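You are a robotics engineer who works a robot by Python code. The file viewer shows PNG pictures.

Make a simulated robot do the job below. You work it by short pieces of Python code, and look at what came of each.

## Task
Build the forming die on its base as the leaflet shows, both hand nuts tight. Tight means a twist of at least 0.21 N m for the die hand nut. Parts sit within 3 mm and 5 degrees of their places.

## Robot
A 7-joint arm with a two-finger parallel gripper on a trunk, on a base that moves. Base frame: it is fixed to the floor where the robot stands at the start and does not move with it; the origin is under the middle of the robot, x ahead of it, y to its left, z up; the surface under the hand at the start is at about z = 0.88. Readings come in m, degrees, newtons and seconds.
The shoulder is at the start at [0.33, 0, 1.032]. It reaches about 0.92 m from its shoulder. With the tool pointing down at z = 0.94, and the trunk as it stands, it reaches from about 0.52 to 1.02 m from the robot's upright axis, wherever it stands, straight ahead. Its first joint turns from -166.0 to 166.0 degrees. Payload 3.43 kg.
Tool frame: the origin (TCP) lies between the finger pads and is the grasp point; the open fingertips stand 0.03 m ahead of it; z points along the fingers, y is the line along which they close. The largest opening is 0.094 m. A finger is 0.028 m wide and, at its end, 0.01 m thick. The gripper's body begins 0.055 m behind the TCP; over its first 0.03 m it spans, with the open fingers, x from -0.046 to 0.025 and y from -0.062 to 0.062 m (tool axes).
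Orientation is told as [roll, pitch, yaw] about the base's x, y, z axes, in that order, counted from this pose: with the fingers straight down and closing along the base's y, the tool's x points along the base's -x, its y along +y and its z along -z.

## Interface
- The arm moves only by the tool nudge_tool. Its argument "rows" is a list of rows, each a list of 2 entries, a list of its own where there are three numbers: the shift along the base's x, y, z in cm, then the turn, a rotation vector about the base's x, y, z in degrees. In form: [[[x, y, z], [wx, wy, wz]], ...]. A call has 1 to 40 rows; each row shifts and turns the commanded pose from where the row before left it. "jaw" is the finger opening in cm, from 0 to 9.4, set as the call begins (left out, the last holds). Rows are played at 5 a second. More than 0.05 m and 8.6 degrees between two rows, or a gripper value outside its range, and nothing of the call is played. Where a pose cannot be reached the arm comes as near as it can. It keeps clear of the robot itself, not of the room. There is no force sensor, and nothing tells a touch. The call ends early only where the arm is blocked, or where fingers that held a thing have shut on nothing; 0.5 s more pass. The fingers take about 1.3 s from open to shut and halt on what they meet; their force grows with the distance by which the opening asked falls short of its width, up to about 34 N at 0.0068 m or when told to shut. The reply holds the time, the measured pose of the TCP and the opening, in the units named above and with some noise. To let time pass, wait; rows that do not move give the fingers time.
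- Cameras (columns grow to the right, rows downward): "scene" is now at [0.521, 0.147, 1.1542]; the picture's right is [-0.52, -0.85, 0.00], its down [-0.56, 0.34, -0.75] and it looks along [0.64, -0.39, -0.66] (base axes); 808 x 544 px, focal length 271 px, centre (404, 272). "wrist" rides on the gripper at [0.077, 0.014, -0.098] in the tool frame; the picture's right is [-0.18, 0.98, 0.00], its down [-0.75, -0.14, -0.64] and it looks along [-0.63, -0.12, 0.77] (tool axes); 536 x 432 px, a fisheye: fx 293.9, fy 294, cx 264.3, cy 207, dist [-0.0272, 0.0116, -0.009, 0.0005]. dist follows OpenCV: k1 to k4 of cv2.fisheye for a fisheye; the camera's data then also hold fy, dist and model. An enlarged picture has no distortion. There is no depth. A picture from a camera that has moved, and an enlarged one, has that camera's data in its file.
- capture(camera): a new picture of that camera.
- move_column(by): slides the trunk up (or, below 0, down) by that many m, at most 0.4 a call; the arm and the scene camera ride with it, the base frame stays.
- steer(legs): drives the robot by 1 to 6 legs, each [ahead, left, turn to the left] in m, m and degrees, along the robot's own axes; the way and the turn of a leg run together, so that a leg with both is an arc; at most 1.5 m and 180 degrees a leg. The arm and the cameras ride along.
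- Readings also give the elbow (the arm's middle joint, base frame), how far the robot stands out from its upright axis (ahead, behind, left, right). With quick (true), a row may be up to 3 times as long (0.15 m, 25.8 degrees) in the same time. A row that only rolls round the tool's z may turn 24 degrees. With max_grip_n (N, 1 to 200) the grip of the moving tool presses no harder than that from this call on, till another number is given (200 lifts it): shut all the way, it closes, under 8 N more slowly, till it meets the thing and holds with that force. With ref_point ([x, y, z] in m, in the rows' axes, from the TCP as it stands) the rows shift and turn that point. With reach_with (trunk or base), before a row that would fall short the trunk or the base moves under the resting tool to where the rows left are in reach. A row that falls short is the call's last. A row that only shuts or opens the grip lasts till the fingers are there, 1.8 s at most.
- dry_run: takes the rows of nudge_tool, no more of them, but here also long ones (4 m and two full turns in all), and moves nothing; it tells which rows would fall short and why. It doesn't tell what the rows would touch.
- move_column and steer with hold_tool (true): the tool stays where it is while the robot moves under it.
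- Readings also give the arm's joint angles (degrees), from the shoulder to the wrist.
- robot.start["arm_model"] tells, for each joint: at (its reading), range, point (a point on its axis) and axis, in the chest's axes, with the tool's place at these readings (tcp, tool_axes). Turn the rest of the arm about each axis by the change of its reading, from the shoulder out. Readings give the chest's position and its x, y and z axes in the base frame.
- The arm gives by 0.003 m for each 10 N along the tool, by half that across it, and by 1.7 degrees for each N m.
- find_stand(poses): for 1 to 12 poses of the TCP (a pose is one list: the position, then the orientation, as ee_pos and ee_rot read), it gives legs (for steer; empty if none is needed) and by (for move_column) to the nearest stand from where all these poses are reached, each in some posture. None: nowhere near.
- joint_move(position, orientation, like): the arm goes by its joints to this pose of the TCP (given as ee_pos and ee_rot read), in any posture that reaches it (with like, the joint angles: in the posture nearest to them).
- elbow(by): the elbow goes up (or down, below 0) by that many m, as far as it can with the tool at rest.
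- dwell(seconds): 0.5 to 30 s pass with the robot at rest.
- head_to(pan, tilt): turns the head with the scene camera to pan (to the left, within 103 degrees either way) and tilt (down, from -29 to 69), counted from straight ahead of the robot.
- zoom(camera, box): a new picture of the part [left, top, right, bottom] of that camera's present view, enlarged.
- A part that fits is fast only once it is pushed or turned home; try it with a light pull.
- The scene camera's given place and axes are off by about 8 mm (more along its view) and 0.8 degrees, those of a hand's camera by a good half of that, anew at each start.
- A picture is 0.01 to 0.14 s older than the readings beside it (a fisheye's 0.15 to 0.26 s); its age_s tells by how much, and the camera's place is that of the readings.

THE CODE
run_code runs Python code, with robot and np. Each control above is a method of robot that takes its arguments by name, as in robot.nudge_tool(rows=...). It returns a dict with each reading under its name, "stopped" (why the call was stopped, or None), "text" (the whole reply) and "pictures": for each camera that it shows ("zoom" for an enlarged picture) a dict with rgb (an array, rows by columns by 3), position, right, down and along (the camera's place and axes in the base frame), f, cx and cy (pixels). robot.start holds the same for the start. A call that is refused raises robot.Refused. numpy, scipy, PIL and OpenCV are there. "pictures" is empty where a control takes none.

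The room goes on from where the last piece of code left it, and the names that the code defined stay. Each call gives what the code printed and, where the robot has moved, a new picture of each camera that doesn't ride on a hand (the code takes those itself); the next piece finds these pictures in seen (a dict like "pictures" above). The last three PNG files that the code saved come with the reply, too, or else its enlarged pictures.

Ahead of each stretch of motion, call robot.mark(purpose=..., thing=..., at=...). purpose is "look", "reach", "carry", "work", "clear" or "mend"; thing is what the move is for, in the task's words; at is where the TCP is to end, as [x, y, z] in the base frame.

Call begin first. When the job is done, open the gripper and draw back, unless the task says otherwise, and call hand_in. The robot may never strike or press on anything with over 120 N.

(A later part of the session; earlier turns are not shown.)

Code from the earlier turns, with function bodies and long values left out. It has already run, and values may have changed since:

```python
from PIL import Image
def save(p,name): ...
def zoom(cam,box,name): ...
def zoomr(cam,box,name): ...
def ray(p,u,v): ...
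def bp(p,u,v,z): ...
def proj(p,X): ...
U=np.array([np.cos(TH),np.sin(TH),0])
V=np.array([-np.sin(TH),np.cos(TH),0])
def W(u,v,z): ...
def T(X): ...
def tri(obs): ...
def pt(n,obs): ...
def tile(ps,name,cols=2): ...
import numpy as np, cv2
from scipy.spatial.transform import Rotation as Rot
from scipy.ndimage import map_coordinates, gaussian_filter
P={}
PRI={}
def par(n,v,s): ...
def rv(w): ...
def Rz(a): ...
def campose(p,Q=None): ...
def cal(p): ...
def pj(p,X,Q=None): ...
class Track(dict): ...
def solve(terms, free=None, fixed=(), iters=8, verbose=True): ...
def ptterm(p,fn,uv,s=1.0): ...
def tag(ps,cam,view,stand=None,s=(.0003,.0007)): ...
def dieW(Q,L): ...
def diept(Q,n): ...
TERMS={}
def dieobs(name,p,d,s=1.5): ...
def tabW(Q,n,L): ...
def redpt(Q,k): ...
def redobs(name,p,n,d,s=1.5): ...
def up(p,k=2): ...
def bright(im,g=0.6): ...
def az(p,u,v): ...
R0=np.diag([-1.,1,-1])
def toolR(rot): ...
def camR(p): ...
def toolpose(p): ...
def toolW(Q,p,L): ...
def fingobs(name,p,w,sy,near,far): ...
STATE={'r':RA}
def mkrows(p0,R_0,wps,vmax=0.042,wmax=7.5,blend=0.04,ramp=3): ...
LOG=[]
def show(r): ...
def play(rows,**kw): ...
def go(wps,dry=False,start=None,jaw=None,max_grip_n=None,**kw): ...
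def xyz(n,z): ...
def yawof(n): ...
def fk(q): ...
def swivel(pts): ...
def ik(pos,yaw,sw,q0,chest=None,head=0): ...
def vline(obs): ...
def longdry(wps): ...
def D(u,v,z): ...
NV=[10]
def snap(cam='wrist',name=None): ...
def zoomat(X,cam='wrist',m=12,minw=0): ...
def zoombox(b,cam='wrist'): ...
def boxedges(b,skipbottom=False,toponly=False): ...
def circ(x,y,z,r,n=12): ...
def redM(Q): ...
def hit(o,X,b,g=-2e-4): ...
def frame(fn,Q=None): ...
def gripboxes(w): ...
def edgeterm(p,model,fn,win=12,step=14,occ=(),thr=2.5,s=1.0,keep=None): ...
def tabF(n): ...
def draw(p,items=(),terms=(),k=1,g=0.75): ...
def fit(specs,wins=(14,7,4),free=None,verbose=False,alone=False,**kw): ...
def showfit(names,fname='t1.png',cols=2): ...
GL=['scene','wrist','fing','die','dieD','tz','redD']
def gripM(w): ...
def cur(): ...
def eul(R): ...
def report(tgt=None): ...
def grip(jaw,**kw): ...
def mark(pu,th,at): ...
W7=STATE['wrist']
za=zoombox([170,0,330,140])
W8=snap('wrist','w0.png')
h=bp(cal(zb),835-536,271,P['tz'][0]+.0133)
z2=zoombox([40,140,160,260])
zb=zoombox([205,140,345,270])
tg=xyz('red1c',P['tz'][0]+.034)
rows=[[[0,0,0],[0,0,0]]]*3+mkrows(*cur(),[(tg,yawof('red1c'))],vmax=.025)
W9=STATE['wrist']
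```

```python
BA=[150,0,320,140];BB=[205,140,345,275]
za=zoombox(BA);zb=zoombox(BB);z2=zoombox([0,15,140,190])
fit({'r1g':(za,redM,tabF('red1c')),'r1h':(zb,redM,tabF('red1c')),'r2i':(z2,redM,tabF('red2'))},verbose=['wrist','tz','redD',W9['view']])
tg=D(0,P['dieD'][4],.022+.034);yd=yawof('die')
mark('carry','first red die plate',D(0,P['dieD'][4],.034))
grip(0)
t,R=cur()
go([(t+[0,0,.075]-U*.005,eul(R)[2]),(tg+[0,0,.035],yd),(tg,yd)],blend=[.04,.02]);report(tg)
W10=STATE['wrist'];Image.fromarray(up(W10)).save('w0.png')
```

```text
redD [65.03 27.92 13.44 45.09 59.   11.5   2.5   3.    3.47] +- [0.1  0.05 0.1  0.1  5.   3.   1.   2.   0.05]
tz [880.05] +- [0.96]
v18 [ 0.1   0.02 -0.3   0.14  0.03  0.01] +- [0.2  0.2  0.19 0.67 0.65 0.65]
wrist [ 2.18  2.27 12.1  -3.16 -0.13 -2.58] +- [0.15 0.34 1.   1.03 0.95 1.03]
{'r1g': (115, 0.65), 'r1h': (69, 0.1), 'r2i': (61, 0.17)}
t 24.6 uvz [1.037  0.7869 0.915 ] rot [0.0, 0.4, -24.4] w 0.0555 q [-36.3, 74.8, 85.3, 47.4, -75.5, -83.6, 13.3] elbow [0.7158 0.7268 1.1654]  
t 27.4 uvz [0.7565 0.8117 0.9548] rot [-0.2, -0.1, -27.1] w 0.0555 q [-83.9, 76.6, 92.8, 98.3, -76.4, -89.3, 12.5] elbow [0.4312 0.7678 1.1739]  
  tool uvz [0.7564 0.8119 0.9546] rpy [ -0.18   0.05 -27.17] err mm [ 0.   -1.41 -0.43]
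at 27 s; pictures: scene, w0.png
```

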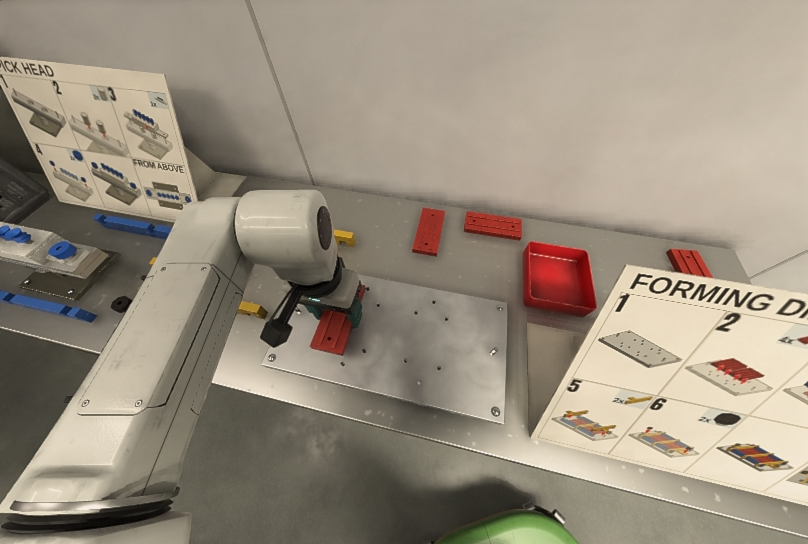

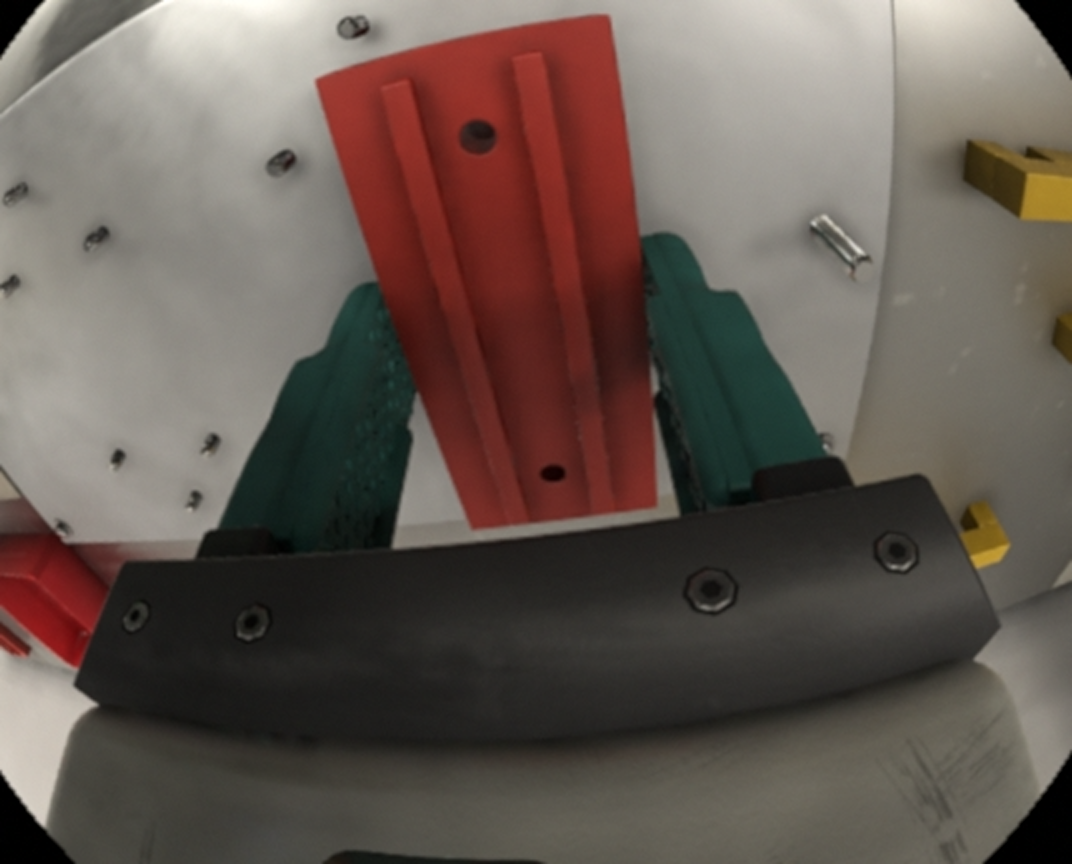

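```python
par('pinD',[.003,.0075,.0018,.003],[.0005,.002,.0007,.001]) # radius, cylinder height, top radius, stud radius
def pinxy(Q):
    hu,hv,pu,v1,v2,ru,rv_,sv,ph,sh=Q['dieD']
    return [(s*pu,v) for s in(-1,1) for v in(v2,v1,-v1,-v2)]+[(s*ru,v) for s in(-1,1) for v in(rv_,-rv_)]
def dieMfor(p,edges=True,studs=True,pins=None):
    t,R=frame(dieW);o=(campose(p)[0]-t)@R
    A=[np.arctan2(o[1]-y,o[0]-x) for x,y in pinxy(P)+[(0,P['dieD'][7]),(0,-P['dieD'][7])]]
    def M(Q):
        hu,hv,pu,v1,v2,ru,rv_,sv,ph,sh=Q['dieD'];r,hc,rt,rs=Q['pinD'];B=[(-hu,hu,-hv,hv,-.018,0)];E=boxedges(B[0],toponly=True) if edges else []
        def arc(x,y,z,r,t):
            c,s=np.cos(t),np.sin(t);e=1e-4;return [(x+r*c+e*s,y+r*s-e*c,z),(x+r*c-e*s,y+r*s+e*c,z)]
        for i,((x,y),a) in enumerate(zip(pinxy(Q),A)):
            if pins is not None and i not in pins: continue
            for s in(1,-1):
                dx,dy=-s*r*np.sin(a),s*r*np.cos(a)
                for z in(.0012,.0035,.0058): E.append([(x+dx,y+dy,z-1e-4),(x+dx,y+dy,z+1e-4)])
            for d in(-.6,0,.6): E.append(arc(x,y,0,r,a+d))
        if studs:
            for y,a in zip((sv,-sv),A[-2:]):
                for s in(1,-1):
                    dx,dy=-s*rs*np.sin(a),s*rs*np.cos(a);E.append([(dx,y+dy,.002),(dx,y+dy,.022)])
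        return np.array(E),B
    return M
def heldF(n,p): return lambda Q,L:toolW(Q,p,np.atleast_2d(L)@(rv(Q[n][3:])@HR[n]).T+Q[n][:3])
HR={'h1':R0.copy()};par('h1',[0,0,.034,0,0,0],[.005,.003,.003,.03,.03,.03]);P['h1'][0]=-.001
za=zoombox(BA);zb=zoombox(BB)
fit({'h1a':(za,redM,heldF('h1',W10)),'h1b':(zb,redM,heldF('h1',W10))},wins=(20,10,4),free=['h1'],alone=True,verbose=True)
zp=[zoombox(b) for b in([110,0,210,100],[0,70,90,160],[35,185,125,275],[375,80,465,170])]
S10=snap('scene');zs=[zoombox(b,'scene') for b in([290,290,425,380],[380,290,515,395])]
sp={f'd10_{i}':(z,dieMfor(z),dieW,dict(occ=[(redM,heldF('h1',W10))])) for i,z in enumerate(zp)}
tile([draw(z,[(dieMfor(z),dieW)]) for z in zp]+[draw(z,[(redM,heldF('h1',W10))]) for z in(za,zb)],'t1.png',3)
tile([draw(z,[(dieMfor(z),dieW),(redM,heldF('h1',W10))]) for z in zs],'t2.png',1)
```

```text
h1 [ -1.23   0.17  33.83  -2.94 -11.85   1.41] +- [ 0.06  0.1   0.19 11.28  3.64  1.07]
{'h1a': (111, 0.98), 'h1b': (36, 0.17)}
at 27 s; pictures: t1.png, t2.png
```

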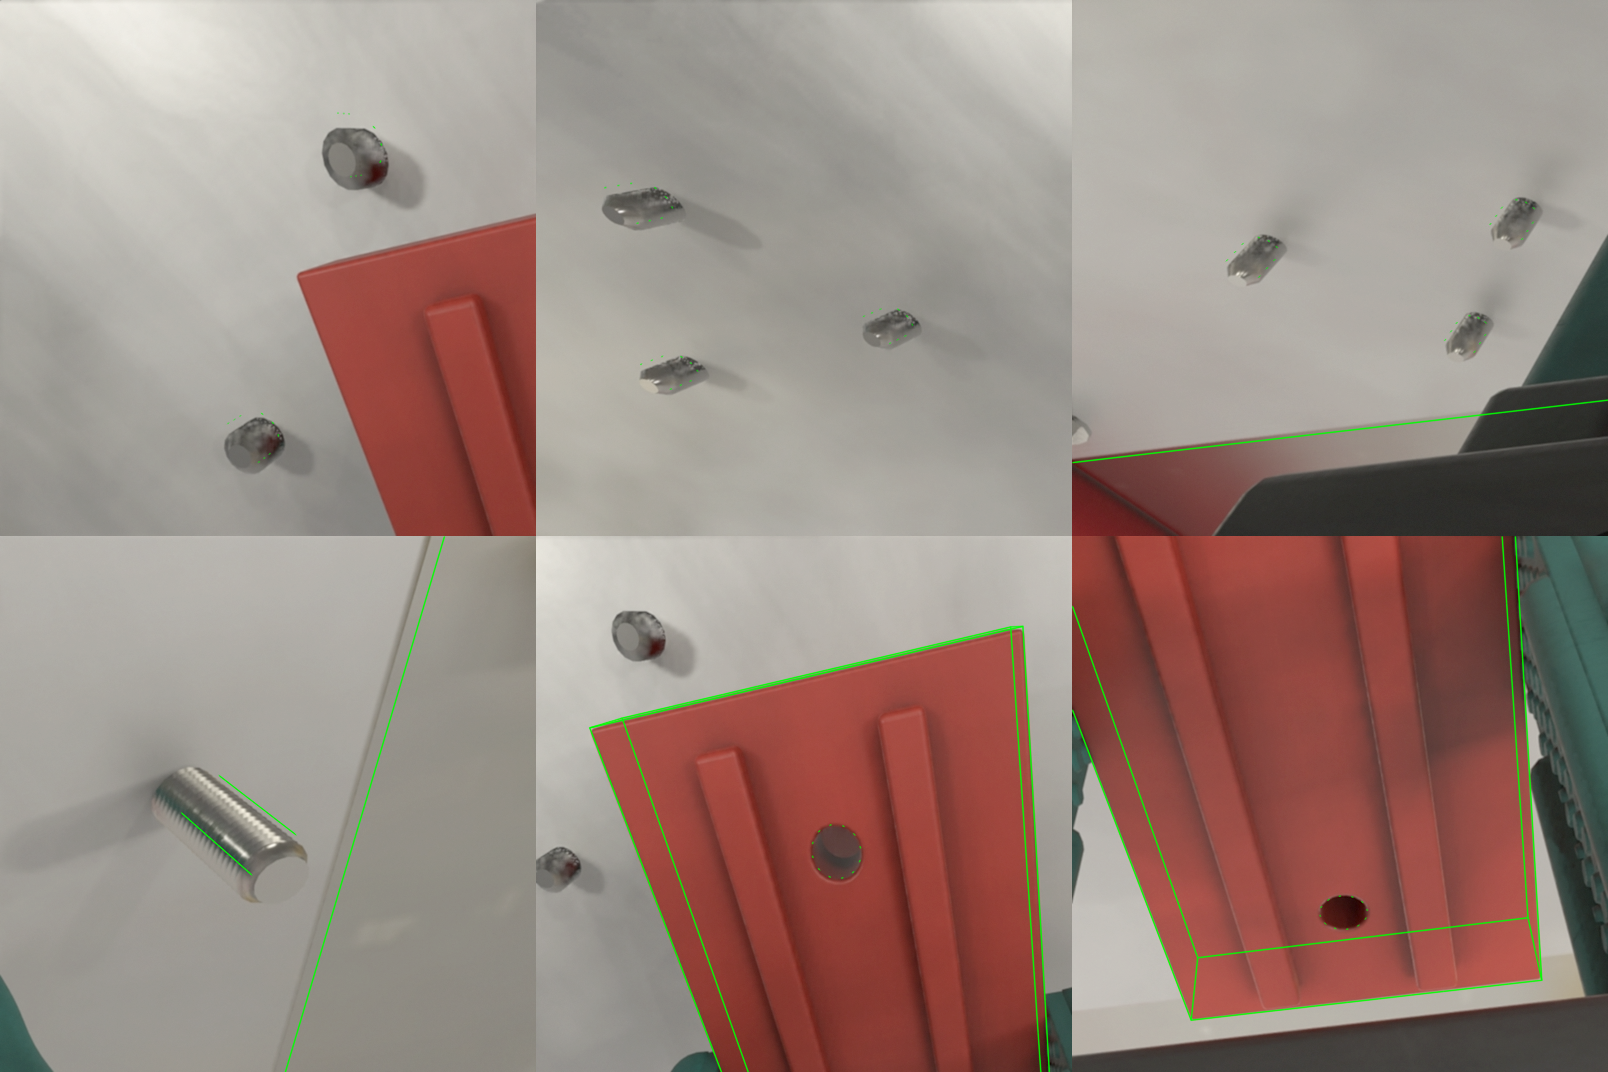

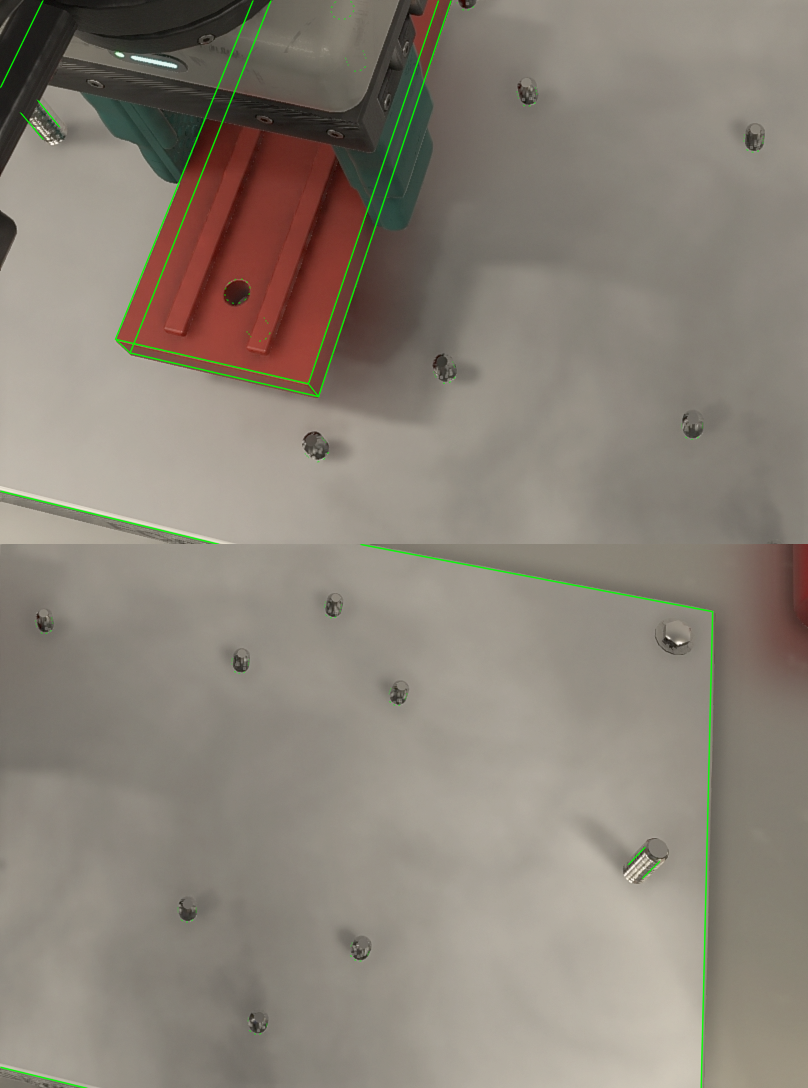

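```python
import inspect
def circ(x,y,z,r,n=24):
    a=np.arange(n)*2*np.pi/n;c,s=np.cos(a),np.sin(a);e=1e-4
    return [[(x+r*c[i]+e*s[i],y+r*s[i]-e*c[i],z),(x+r*c[i]-e*s[i],y+r*s[i]+e*c[i],z)] for i in range(n)]
def rays(p,uv):
    o,R=campose(p)
    if p.get('model')=='fisheye':
        K=np.array([[p['f'],0,p['cx']],[0,p['fy'],p['cy']],[0,0,1]]);xy=cv2.fisheye.undistortPoints(np.ascontiguousarray(uv[None],float),K,np.array(p['dist']))[0]
    else: xy=(uv-[p['cx'],p['cy']])/p['f']
    return o,np.c_[xy,np.ones(len(xy))]@R.T
def edgeterm(p,model,fn,win=12,step=14,occ=(),thr=2.5,s=1.0,keep=None):
    E,B=model(P);o,_=campose(p);H,Wd=p['rgb'].shape[:2]
    a=pj(p,fn(P,E[:,0]));b=pj(p,fn(P,E[:,1]));I=[];Ts=[]
    for i in range(len(E)):
        n=int(min(max(1,np.linalg.norm(a[i]-b[i])//step),150));I+=[i]*n;Ts+=list((np.arange(n)+.5)/n)
    I=np.array(I);Ts=np.array(Ts)[:,None]
    def geo(Q,I,Ts):
        E=model(Q)[0];L=E[I,0]*(1-Ts)+E[I,1]*Ts;return L,E[I,1]-E[I,0]
    L,dL=geo(P,I,Ts);X=fn(P,L);uv=pj(p,X);tg=pj(p,fn(P,L+dL/np.linalg.norm(dL,axis=1)[:,None]*1e-4))-uv
    tg/=np.linalg.norm(tg,axis=1)[:,None]+1e-12;nm=np.c_[-tg[:,1],tg[:,0]]
    ok=(uv[:,0]>win)&(uv[:,0]<Wd-win)&(uv[:,1]>win)&(uv[:,1]<H-win)
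    if keep is not None: ok&=keep(L)
    for m,f,g in [(model,fn,-2e-5)]+[(m,f,5e-4) for m,f in occ]:
        t,R=frame(f)
        for bx in m(P)[1]: ok&=~hit((o-t)@R,(X-t)@R,bx,g)
    t,R=frame(fn)
    def inside(d):
        Y=o+2*rays(p,uv+d*nm)[1];h=np.zeros(len(uv),bool)
        for bx in B: h|=hit((o-t)@R,(Y-t)@R,bx,0)
        return h
    m_=4 if p.get('model') else 7
    ok&=~(inside(.15)&inside(-.15))|(inside(m_)&inside(-m_))
    if p['cam']=='wrist' or 'tool' in p:
        t,R=p['tool'] if 'tool' in p else frame(lambda Q,L:toolW(Q,p,L))
        for bx in gripboxes(p['r']['grip_width'] if 'r' in p else .0942)+([(-.05,.05,-.052,.052,-.25,-.085),(.03,.105,-.008,.036,-.15,-.085)] if 'tool' in p else []): ok&=~hit((o-t)@R,(X-t)@R,bx,1e-3)
    if '_im' not in p: p['_im']=gaussian_filter(np.asarray(p['rgb']).astype(float),(1,1,0))
    im=p['_im'];ds=np.arange(-win,win+.01,.5);keepi=[];meas=[]
    for k in np.where(ok)[0]:
        G=uv[k]+ds[:,None,None]*nm[k]+np.arange(-2,3)[None,:,None]*tg[k]*(1.5 if np.linalg.norm(dL[k])>1e-3 else .5)-(0 if p.get('model') else .5)
        pr=np.stack([map_coordinates(im[...,c],[G[...,1],G[...,0]],order=1,mode='nearest').mean(1) for c in range(3)],1)
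        g=np.linalg.norm(np.gradient(pr,axis=0),axis=1)*2
        pk=[j for j in range(1,len(g)-1) if g[j]>=g[j-1] and g[j]>g[j+1] and g[j]>thr]
        if not pk: continue
        j=max(pk,key=lambda j:g[j]**.5*np.exp(-.5*(ds[j]/(win*.6))**2))
        off=ds[j]+.25*(g[j-1]-g[j+1])/(g[j-1]-2*g[j]+g[j+1]);keepi.append(k);meas.append(uv[k]+off*nm[k])
    keepi=np.array(keepi,int);meas=np.array(meas).reshape(-1,2);I=I[keepi];Ts=Ts[keepi];nm=nm[keepi]
    sc=s*max(1,np.sqrt(len(I)/12))
    def f(Q): return ((pj(p,fn(Q,geo(Q,I,Ts)[0]),Q)-meas)*nm).sum(1)/sc if len(I) else np.zeros(0)
    f.meas=meas;f.p=p;f.sc=sc;f.c=1.2*s/sc*max(1,win/5);f.model=model;f.fn=fn
    return f
par('pinD',[.003,.0075,.0033,.004],[.0005,.002,.0007,.0005])
def dieMfor(p,edges=False,studs=True,pins=None):
    t,R=frame(dieW);o=(campose(p)[0]-t)@R
    A=[np.arctan2(o[1]-y,o[0]-x) for x,y in pinxy(P)+[(0,P['dieD'][7]),(0,-P['dieD'][7])]]
    def M(Q):
        hu,hv,pu,v1,v2,ru,rv_,sv,ph,sh=Q['dieD'];r1,hc,r2,rs=Q['pinD'];B=[(-hu,hu,-hv,hv,-.018,0)];E=boxedges(B[0],toponly=True) if edges else []
        def arc(x,y,z,r,t):
            c,s=np.cos(t),np.sin(t);e=1e-4;return [(x+r*c+e*s,y+r*s-e*c,z),(x+r*c-e*s,y+r*s+e*c,z)]
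        for i,((x,y),a) in enumerate(zip(pinxy(Q),A)):
            if pins is not None and i not in pins: continue
            r=r1 if i<8 else r2
            for s in(1,-1):
                dx,dy=-s*r*np.sin(a),s*r*np.cos(a)
                for z in(.001,.0025,.004,.0055): E.append([(x+dx,y+dy,z-1e-4),(x+dx,y+dy,z+1e-4)])
            for d in(-1,-.5,0,.5,1): E.append(arc(x,y,0,r,a+d))
        if studs:
            for y,a in zip((sv,-sv),A[-2:]):
                for s in(1,-1):
                    dx,dy=-s*rs*np.sin(a),s*rs*np.cos(a);E.append([(dx,y+dy,.002),(dx,y+dy,.022)])
                for d in(-1,-.5,0,.5,1): E.append(arc(0,y,0,rs,a+d))
        return np.array(E),B
    return M
def pintops(name,p,d,s=1.5):
    ks=list(d);TERMS[name]=ptterm(p,lambda Q:dieW(Q,[list(diept(Q,k)[:2])+[Q['dieD'][9 if k[0]=='s' else 8]] for k in ks]),[d[k] for k in ks],s)
pintops('pt10a',zp[0],dict(rnl=(342,159),pn1=(243,453)));pintops('pt10b',zp[1],dict(rnr=(78,210),pn2=(340,335),pn3=(116,384)),2.5)
pintops('pt10c',zp[2],dict(pf3=(170,278),pf2=(432,243),rfr=(386,355)),2.5);pintops('pt10d',zp[3],dict(slt=(280,344)))
pintops('pt10e',zs[1],dict(srt=(658,305)))
solve(TERMS,verbose=False)
for z in zs: z['tool']=cur()
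sp={f'd10_{i}':(z,dieMfor(z),dieW,dict(occ=[(redM,heldF('h1',W10))])) for i,z in enumerate(zp+zs)}
sp.update({'h1a':(za,redM,heldF('h1',W10)),'h1b':(zb,redM,heldF('h1',W10)),'h1s':(zs[0],redM,heldF('h1',W10))})
for n in ('r1a','r1b','r1g','r1h','r1f'): sp[n]=(TERMS[n].p,TERMS[n].model,TERMS[n].fn)
fit(sp,wins=(7,4,3),verbose=GL+['h1','pinD',W10['view'],S10['view']])
showfit([f'd10_{i}' for i in range(4)]+['h1a','h1b'],cols=3)
def reldie(fn):
    t,R=frame(fn);td,Rd=frame(dieW);return (t-td)@Rd,Rd.T@R
t,R=reldie(heldF('h1',W10));print(t*1000,Rot.from_matrix(R).as_rotvec(degrees=True))
```

```text
die [1002.82  291.52  898.06 -475.38] +- [0.42 0.36 0.91 1.06]
dieD [103.97 203.94  45.04  36.83  94.19  73.99  65.95 179.83   9.22  26.95] +- [0.27 0.36 0.07 0.09 0.18 0.1  0.12 0.24 0.21 0.27]
fing [13.71  1.01 30.01] +- [0.11 0.28 0.39]
h1 [ -1.37   0.1   34.09   2.66 -10.59   1.21] +- [0.45 0.14 0.88 8.97 3.24 1.36]
pinD [2.95 7.5  3.   4.01] +- [0.04 2.   0.04 0.04]
redD [65.12 28.   13.48 45.27 59.   11.5   2.5   3.    3.59] +- [0.1  0.05 0.1  0.09 5.   3.   1.   2.   0.04]
scene [  1.61   0.09 -15.81   0.15  -6.28   0.77] +- [0.75 0.94 1.14 1.44 1.2  1.08]
tz [879.7] +- [0.89]
v20 [-0.25  0.17  0.35 -0.2   0.05  0.36] +- [0.24 0.25 0.26 0.61 0.64 0.59]
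v21 [ 0.07  0.16  0.07  0.36  0.03 -0.24] +- [0.54 0.54 0.56 0.88 0.88 0.82]
wrist [ 2.31  2.1  11.92 -4.45 -0.9  -3.36] +- [0.13 0.32 0.94 0.86 0.84 0.82]
{'d10_0': (26, 0.24), 'd10_1': (39, 0.33), 'd10_2': (26, 0.45), 'd10_3': (17, 0.23), 'd10_4': (65, 0.46), 'd10_5': (93, 0.3), 'h1a': (92, 0.25), 'h1b': (48, 0.17), 'h1s': (83, 0.31), 'r1a': (102, 0.2), 'r1b': (129, 0.25), 'r1g': (96, 0.24), 'r1h': (79, 0.21), 'r1f': (87, 0.51)}
[ 0.0937 92.9355 22.7829] [-0.3389 -0.559   0.022 ]
at 27 s; pictures: t1.png
```

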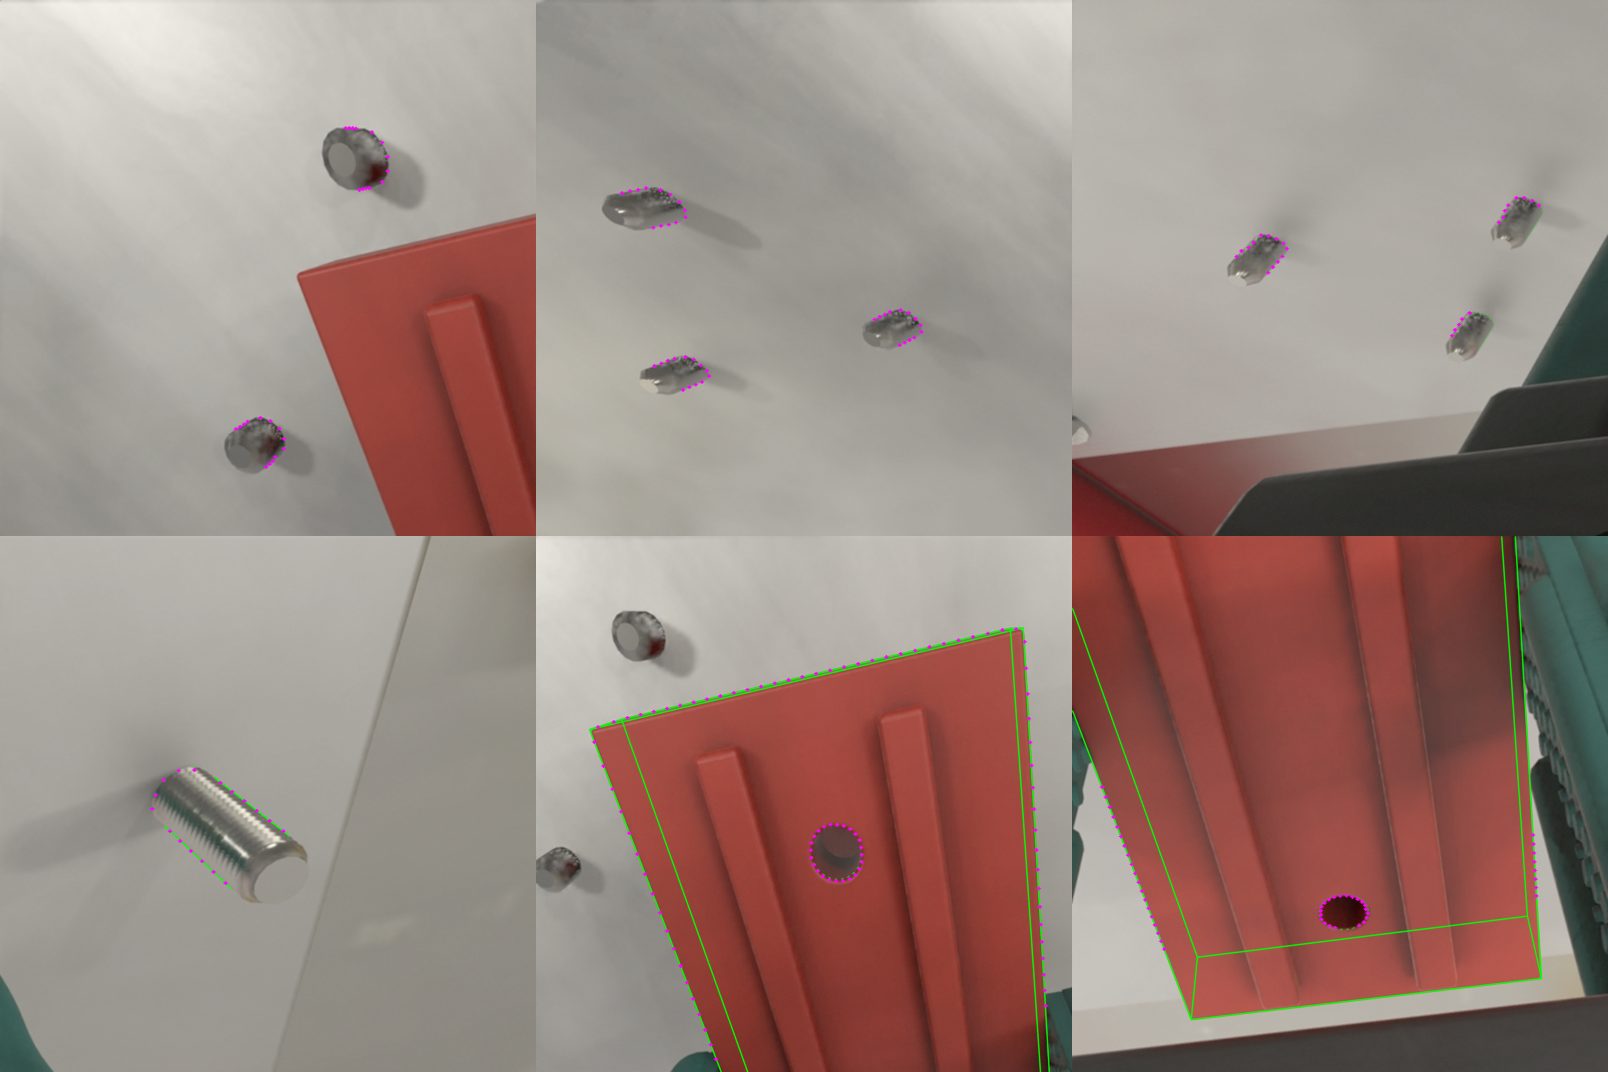

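```python
def toolfor(h,uvz,yaw=0):
    """tool pose that puts held part h at die coords uvz, level"""
    td,Rd=frame(dieW);Rp=Rd@Rz(np.radians(yaw));Rt=Rp@(rv(P[h][3:])@HR[h]).T
    e=eul(Rt);e[2]+=360*np.round((STATE['yaw']-e[2])/360)
    return D(*uvz)-Rt@P[h][:3],e
def rel(h,p=None,yaw=0):
    t,R=reldie(heldF(h,p or STATE['wrist']));print('  part in die frame mm',(t*1000).round(2),'deg',Rot.from_matrix(R@Rz(-np.radians(yaw))).as_rotvec(degrees=True).round(2));return t
def newheld(h):
    k=h.split('_')[0]+f'_{NV[0]}';HR[k]=HR[h];par(k,P[h],[.002,.001,.002,.02,.02,.01]);return k
def measure(h,model,pboxes,hboxes,occ=(),wins=(8,4,3),yaw=0,extra={}):
    cur();p=STATE['wrist'];k=newheld(h);sp={}
    for i,b in enumerate(hboxes): sp[f'{k}h{i}']=(zoombox(b),model,heldF(k,p),dict(occ=list(occ)))
    for i,b in enumerate(pboxes):
        z=zoombox(b);sp[f'{k}d{i}']=(z,dieMfor(z),dieW,dict(occ=[(model,heldF(k,p))]+list(occ)))
    sp.update(extra)
    fit(sp,wins=wins,free=[k,p['view']],alone=True,verbose=True);showfit(list(sp),cols=3)
    for n in sp: OLD[n]=TERMS.pop(n)
    return k,rel(k,yaw=yaw)
OLD={}
v2=P['dieD'][4]
a=toolfor('h1',[0,v2,.0105])
go([a],vmax=.01);report(a[0])
PB=[[110,0,210,100],[0,70,90,160],[35,185,125,275],[375,80,475,180]]
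h,t=measure('h1',redM,PB,[BA,BB])
```

```text
t 28.5 uvz [0.7563 0.8128 0.9437] rot [0.3, 0.1, -27.2] w 0.0555 q [-83.8, 75.6, 93.8, 97.9, -74.9, -88.5, 12.6] elbow [0.4293 0.7668 1.1666]  
  tool uvz [0.7559 0.8139 0.9426] rpy [  0.37   0.23 -27.2 ] err mm [-0.42  0.95 -0.06]
h1_22 [-1.34  0.17 33.91 -3.87 -7.59  1.6 ] +- [0.05 0.09 0.15 9.08 3.08 0.94]
v22 [-0.14 -0.45 -0.02 -0.27  0.16  0.57] +- [0.1  0.09 0.11 0.53 0.61 0.33]
{'h1_22h0': (92, 0.13), 'h1_22h1': (48, 0.1), 'h1_22d0': (21, 0.49), 'h1_22d1': (37, 0.77), 'h1_22d2': (28, 0.86), 'h1_22d3': (9, 0.47)}
  part in die frame mm [-0.13 94.88 10.6 ] deg [ 0.57 -0.2  -0.02]
at 29 s; pictures: scene, t1.png
```

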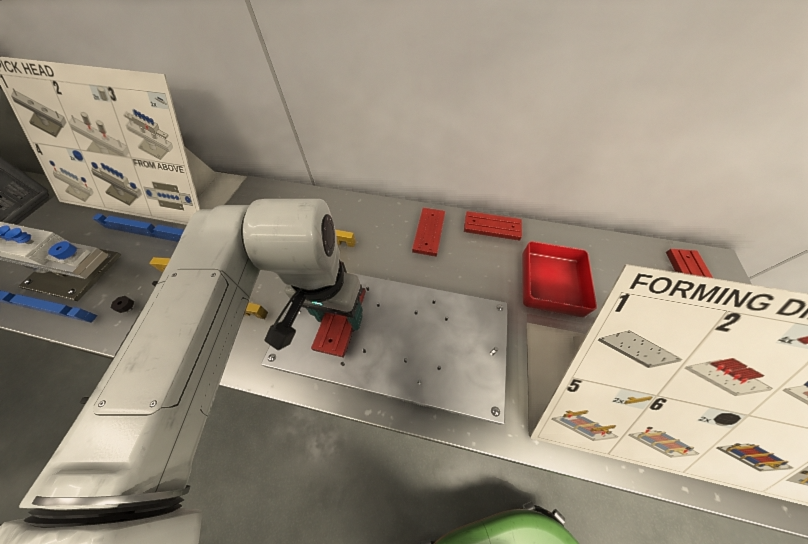

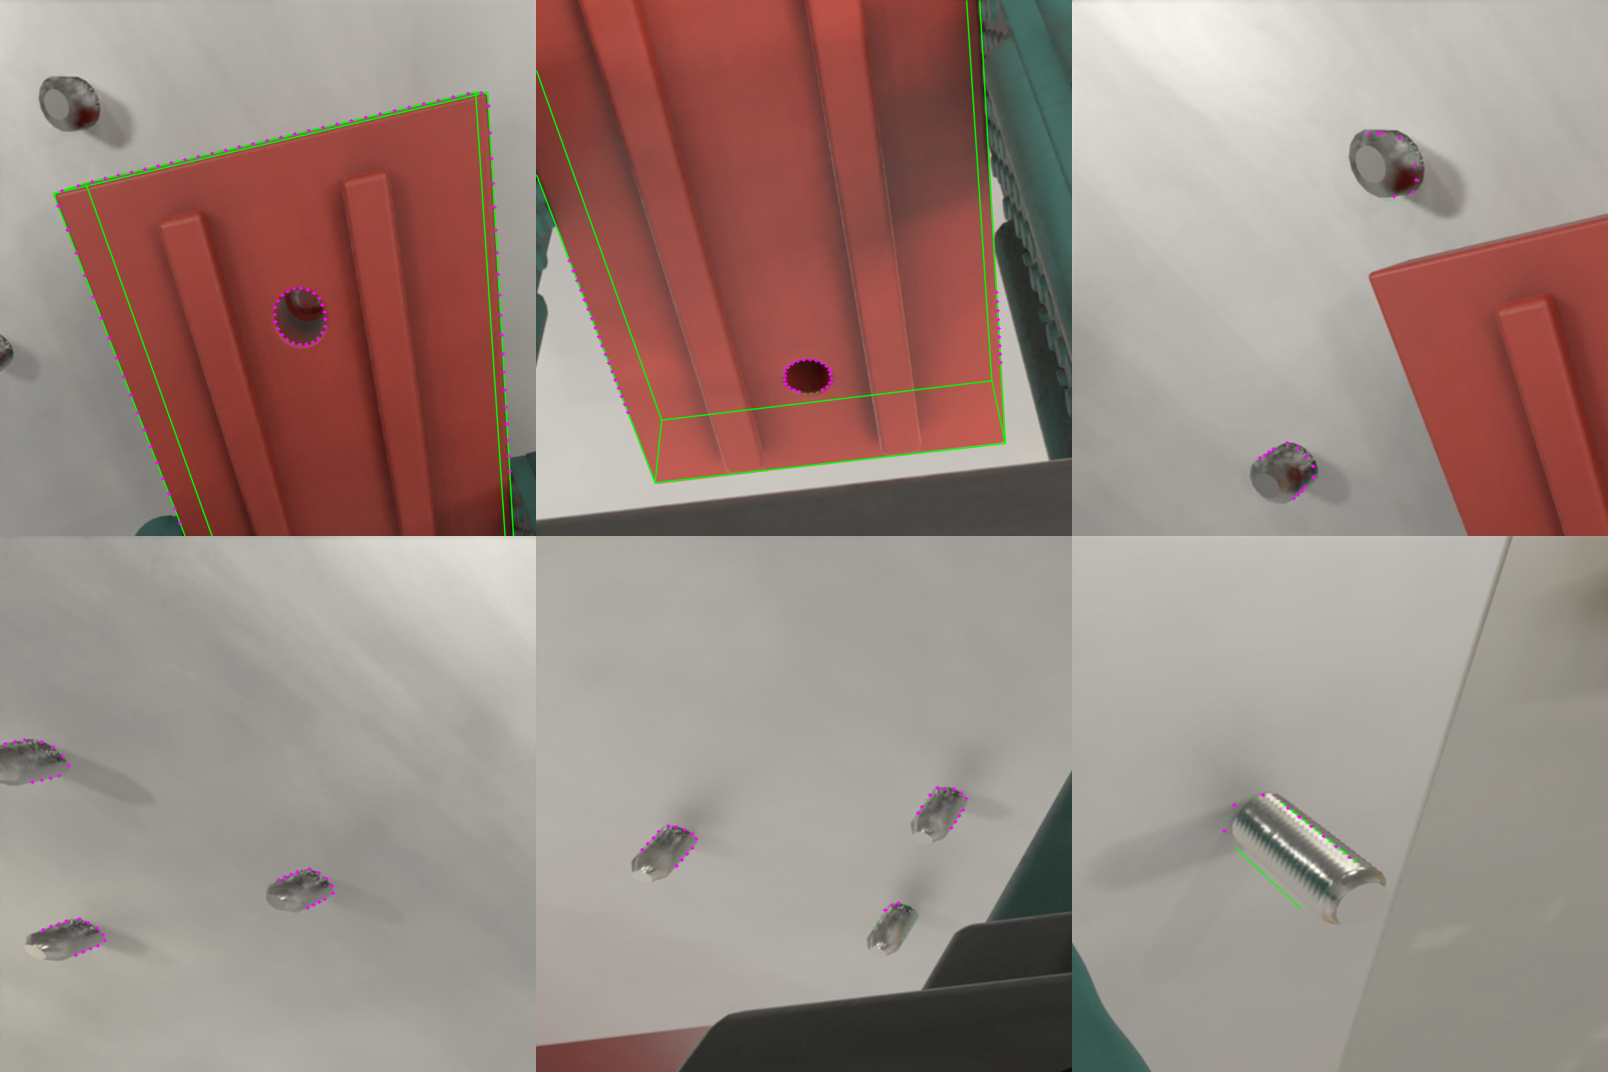

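```python
for n in list(PRI):
    if n[0]=='v' and len(P[n])==6: PRI[n][1][:]=[.0008]*3+[.002]*3
def snap(cam='wrist',name=None):
    p=robot.capture(camera=cam)['pictures'][cam];NV[0]+=1
    tag([p],cam,f'v{NV[0]}',STATE.get('stand'),(.0008,.002));p['r']={k:v for k,v in STATE['r'].items() if k!='pictures'};STATE[cam]=p
    if name: Image.fromarray(up(p)).save(name)
    return p
W11=STATE['wrist']
pintops('pt11d',OLD['h1_22d3'].p,dict(slt=(1361-1072,903-536)))
pintops('pt11a',OLD['h1_22d0'].p,dict(rnl=(1371-1072,164),pn1=(1270-1072,487)))
solve(TERMS,free=['v22'])
sp={n:(f.p,f.model,f.fn,dict(occ=[(redM,heldF(h,W11))] if 'd' in n else [])) for n,f in OLD.items()}
fit(sp,wins=(7,4,3),verbose=GL+['h1',h,'pinD','v11','v13','v15','v18','v20','v22'])
showfit(list(sp),cols=3)
rel('h1',W10);rel(h,W11)
print('cmd',T(np.sum([r[0] for r in LOG[-1][0]],0)*10),T(np.sum([r[1] for r in LOG[-1][0]],0)))
```

```text
v22 [-0.31 -1.2  -0.78 -0.93  0.41 -0.92] +- [0.28 0.27 0.22 1.82 1.86 1.24]
die [1002.84  291.88  898.31 -475.77] +- [0.51 0.47 0.95 1.43]
dieD [103.91 203.92  45.03  36.81  94.22  74.    65.96 179.92   9.28  27.01] +- [0.3  0.42 0.08 0.08 0.19 0.13 0.13 0.31 0.18 0.21]
fing [13.67  0.91 30.01] +- [0.11 0.27 0.39]
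h1 [ -1.39   0.1   34.13   0.07 -10.32   0.95] +- [0.44 0.14 0.84 8.91 3.33 1.58]
h1_22 [-1.37  0.17 33.97 -4.48 -7.36  1.41] +- [0.44 0.14 0.84 9.54 3.43 1.56]
pinD [2.97 7.5  2.99 4.02] +- [0.03 2.   0.03 0.03]
redD [65.01 27.95 13.46 45.18 59.   11.5   2.5   3.    3.58] +- [0.13 0.05 0.11 0.11 5.   3.   1.   2.   0.03]
scene [  1.58  -0.54 -16.1   -0.75  -6.71   1.31] +- [0.88 1.08 1.22 1.76 1.65 1.61]
tz [879.54] +- [0.92]
v11 [-0.03  0.14 -0.61  0.54  0.8   1.09] +- [0.46 0.46 0.4  1.72 1.67 1.61]
v13 [-0.09 -0.15  0.1  -0.3   0.54 -0.19] +- [0.45 0.53 0.43 1.73 1.84 1.87]
v15 [ 0.71 -0.2   0.4  -0.45 -0.58 -0.17] +- [0.43 0.44 0.45 1.63 1.77 1.5 ]
v18 [ 0.34 -0.09 -0.5   0.14  0.12  0.75] +- [0.45 0.43 0.39 1.75 1.58 1.58]
v20 [-0.39  0.71  0.93 -0.65 -0.43  0.03] +- [0.43 0.43 0.43 1.17 1.38 1.06]
v22 [-0.44 -0.77 -0.14 -1.09  0.32  0.66] +- [0.43 0.44 0.44 1.15 1.36 1.06]
wrist [ 2.22  2.1  12.22 -4.05 -0.32 -3.1 ] +- [0.19 0.33 0.89 1.16 1.24 1.04]
{'h1_22h0': (92, 0.13), 'h1_22h1': (51, 0.11), 'h1_22d0': (25, 0.19), 'h1_22d1': (38, 0.16), 'h1_22d2': (29, 0.21), 'h1_22d3': (15, 0.18)}
  part in die frame mm [-0.06 92.99 23.12] deg [-0.2  -0.58  0.04]
  part in die frame mm [-0.09 94.03 10.2 ] deg [ 0.56 -0.2   0.02]
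cmd [  0.237    1.0496 -12.272 ] [ 0.3383  0.5594 -0.022 ]
at 29 s; pictures: t1.png
```

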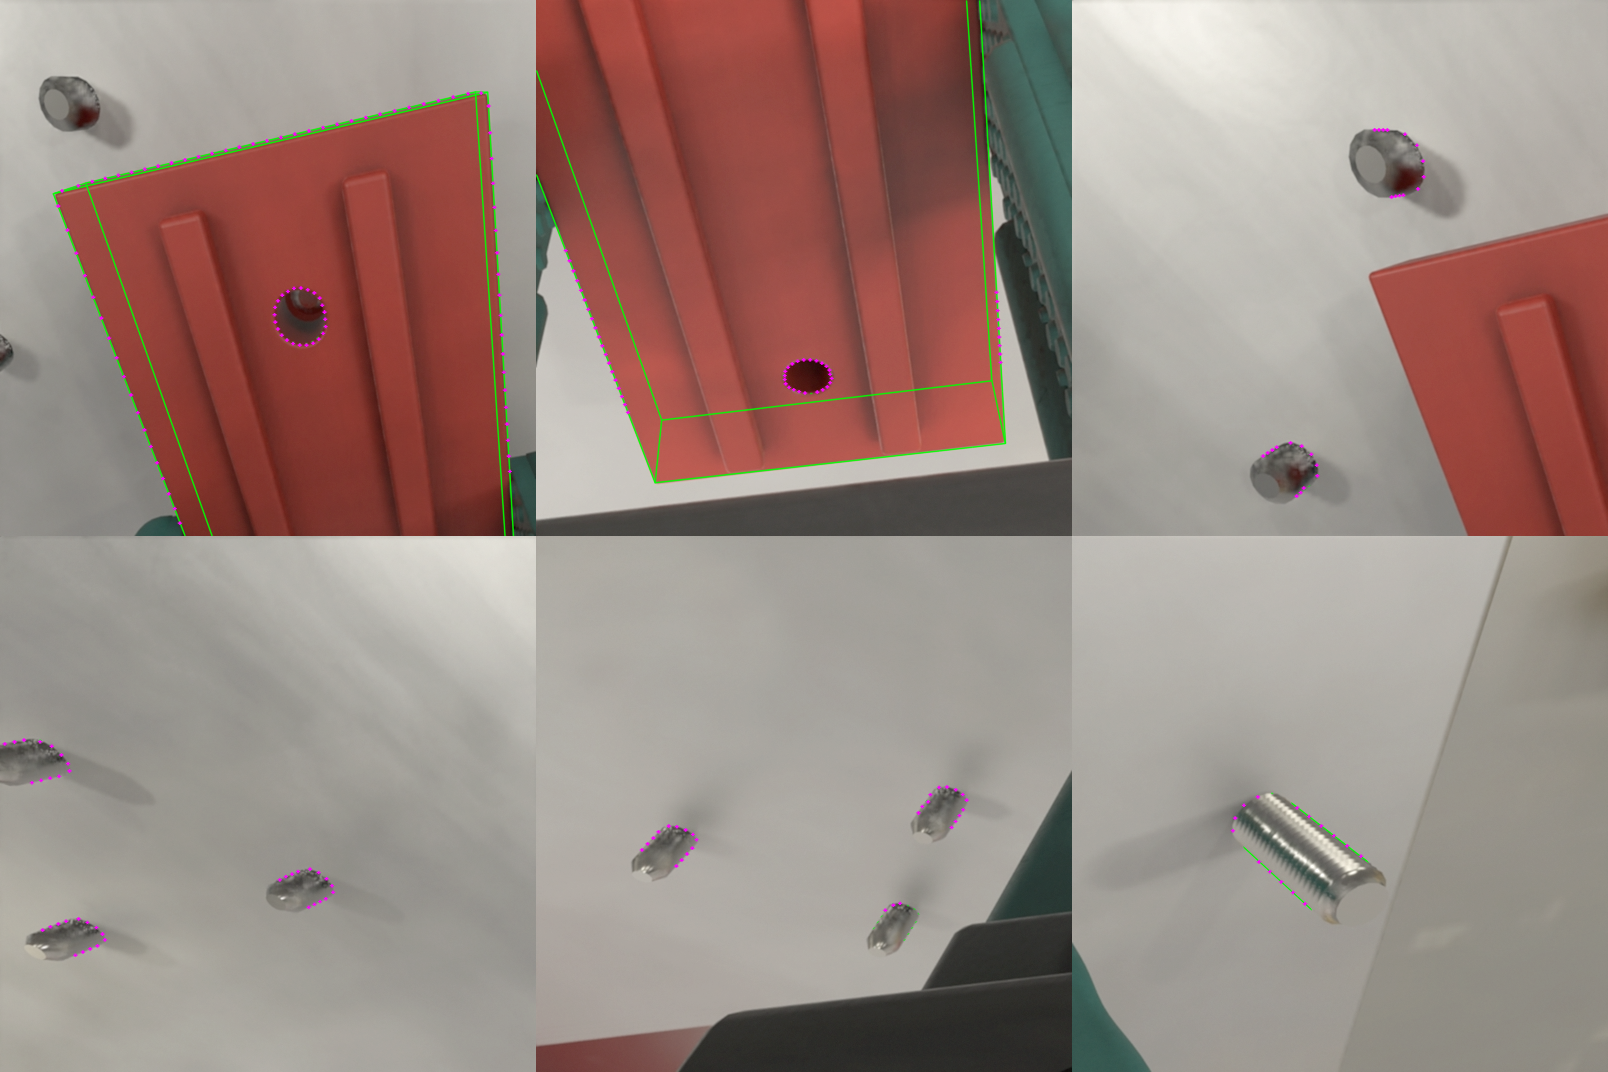

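```python
t,R=cur();go([(t+[0,0,-.0115]+V*.0002,eul(R))],vmax=.008)
def measure(h,model,pboxes,hboxes,occ=(),wins=(16,8,4,3),yaw=0,extra=(),keep=False):
    cur();p=STATE['wrist'];k=newheld(h);sp={};oc=[(model,heldF(k,p))]
    for i,b in enumerate(hboxes): sp[f'{k}h{i}']=(zoombox(b),model,heldF(k,p),dict(occ=list(occ)))
    for i,b in enumerate(pboxes):
        z=zoombox(b);sp[f'{k}d{i}']=(z,dieMfor(z),dieW,dict(occ=oc+list(occ)))
    for i,(b,m,fn) in enumerate(extra): sp[f'{k}x{i}']=(zoombox(b),m,fn,dict(occ=oc+[o for o in occ if o[1] is not fn]))
    fit(sp,wins=wins,free=[k,p['view']],alone=True,verbose=True);showfit(list(sp),cols=3)
    STATE['sp']=sp
    if not keep:
        for n in sp: OLD[n]=TERMS.pop(n)
    return k,rel(k,yaw=yaw)
h,t=measure(h,redM,[[100,0,205,105],[0,80,90,170],[25,195,115,285],[385,90,485,190]],[BA,BB],keep=True)
```

```text
t 29.6 uvz [0.7555 0.8121 0.9336] rot [0.1, 0.3, -27.2] w 0.0555 q [-83.7, 74.9, 94.3, 97.2, -74.3, -88.1, 13.0] elbow [0.4321 0.7652 1.1627]  
h1_23 [-1.35  0.17 33.89 -9.29 -4.5   1.51] +- [0.06 0.09 0.14 8.79 3.02 0.95]
v23 [ 0.35  0.51 -1.61  2.45 -1.55  0.11] +- [0.17 0.1  0.12 0.72 1.19 0.32]
{'h1_23h0': (92, 0.18), 'h1_23h1': (50, 0.16), 'h1_23d0': (25, 0.15), 'h1_23d1': (22, 0.32), 'h1_23d2': (22, 0.41), 'h1_23d3': (18, 0.15)}
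  part in die frame mm [-0.32 93.79 -0.08] deg [ 0.73  0.19 -0.  ]
at 30 s; pictures: scene, t1.png
```

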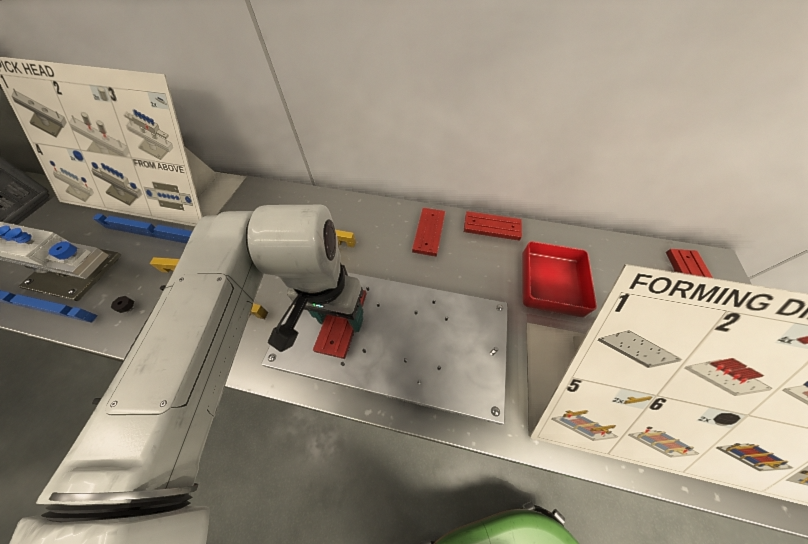

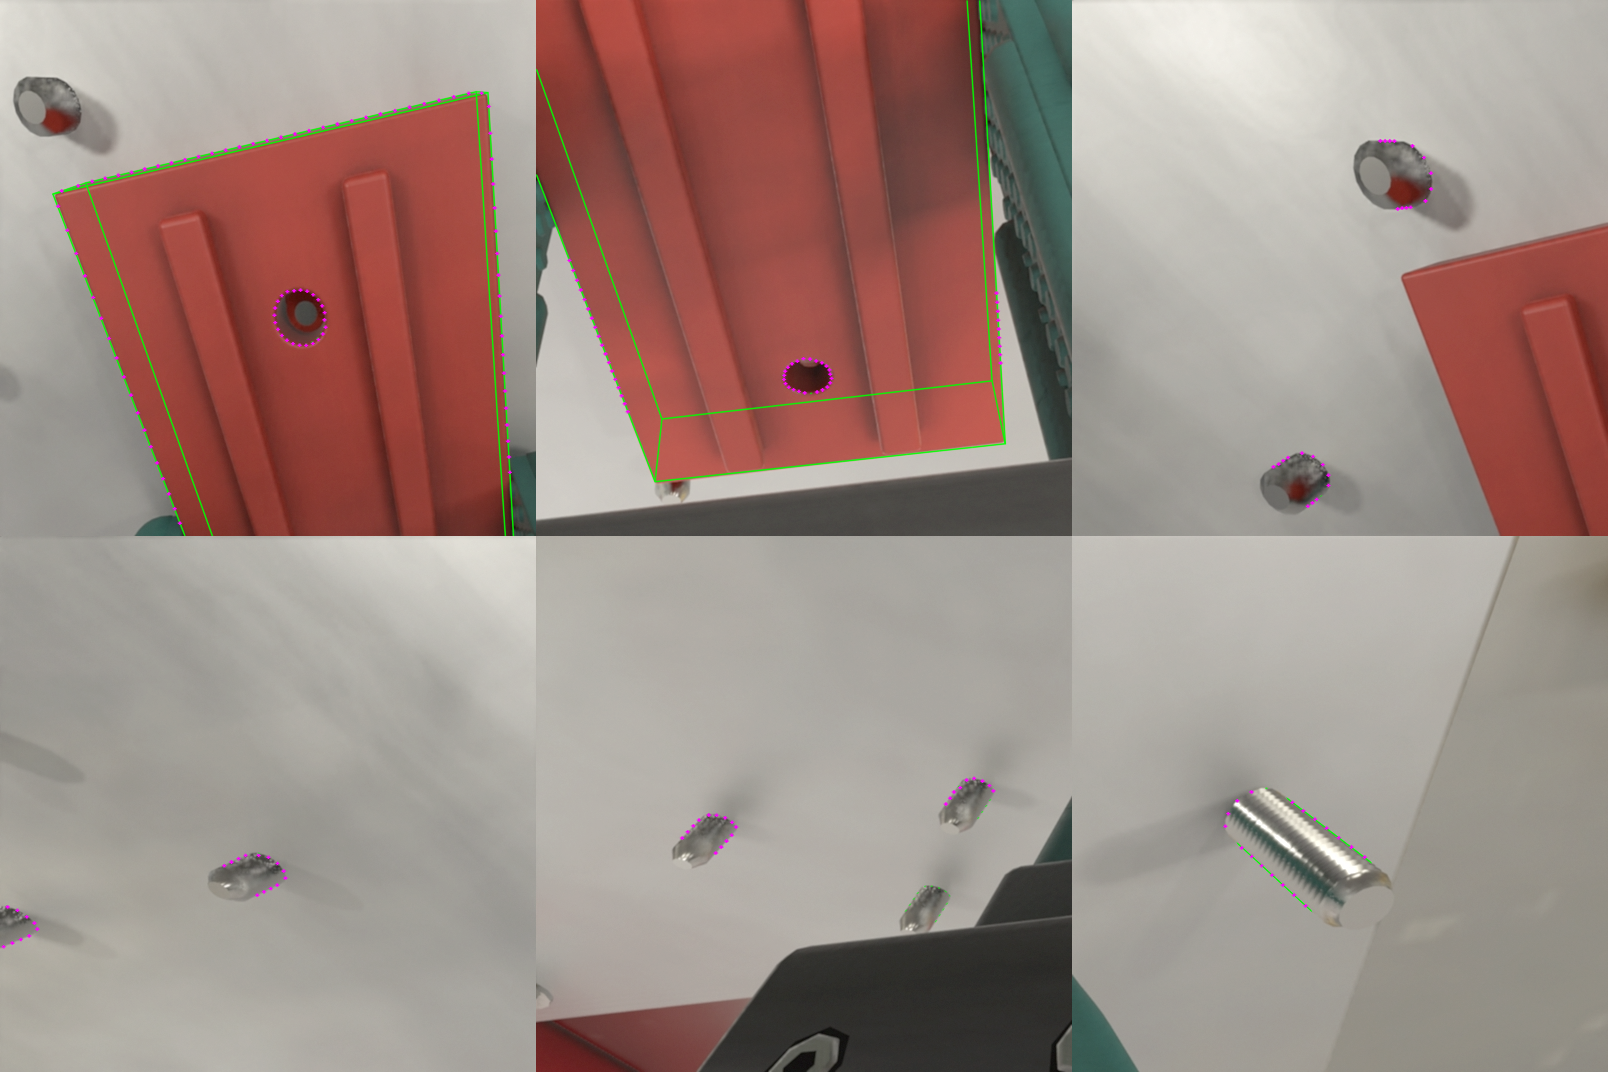

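```python
t,R=cur();y2=yawof('red2');tz=P['tz'][0]
mark('clear','first red die plate',t+[0,0,.05])
grip(7.0)
tg=xyz('red2',tz+.0385)
mark('reach','second red die plate',tg)
go([(t+[0,0,.055],yd),(tg+[0,0,.06],y2),(tg+[0,0,.022],y2)],start=(t,R),blend=[.03,.03]);report(tg)
def look_part(n,model,boxes,wins=(20,8,4,3),extra=()):
    cur();p=STATE['wrist'];sp={}
    for i,b in enumerate(boxes): sp[f'{n}_{NV[0]}_{i}']=(zoombox(b),model,tabF(n))
    for i,(b,m,nn) in enumerate(extra): sp[f'{nn}_{NV[0]}_x{i}']=(zoombox(b),m,tabF(nn))
    Image.fromarray(draw(p,[(model,tabF(n))],k=2)).save('w0.png')
    fit(sp,wins=wins,free=[p['view']],alone=True,verbose=True);showfit(list(sp),cols=3);STATE['sp']=sp
look_part('red2',redM,[BA,[205,125,345,260]]);report(tg)
```

```text
t 30.4 uvz [0.7546 0.8137 0.9305] rot [0.0, 0.3, -27.2] w 0.0696 q [-83.7, 74.6, 94.5, 97.1, -74.1, -87.9, 13.1] elbow [0.4304 0.7641 1.161 ]  
t 33.2 uvz [1.0169 0.6924 0.9396] rot [0.2, -0.1, -27.2] w 0.0696 q [-41.0, 75.7, 88.3, 71.8, -75.7, -87.1, -3.5] elbow [0.6908 0.7411 1.172 ]  
  tool uvz [1.0171 0.693  0.939 ] rpy [  0.21  -0.01 -27.2 ] err mm [-0.57 -0.17 20.93]
v24 [-0.3  -0.14  0.29 -0.23  0.22 -0.23] +- [0.25 0.26 0.21 1.81 1.65 0.97]
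{'red2_24_0': (97, 0.17), 'red2_24_1': (120, 0.06)}
  tool uvz [1.0169 0.6927 0.9393] rpy [  0.2   -0.01 -27.21] err mm [-0.78 -0.48 21.22]
at 33 s; pictures: scene, w0.png, t1.png
```

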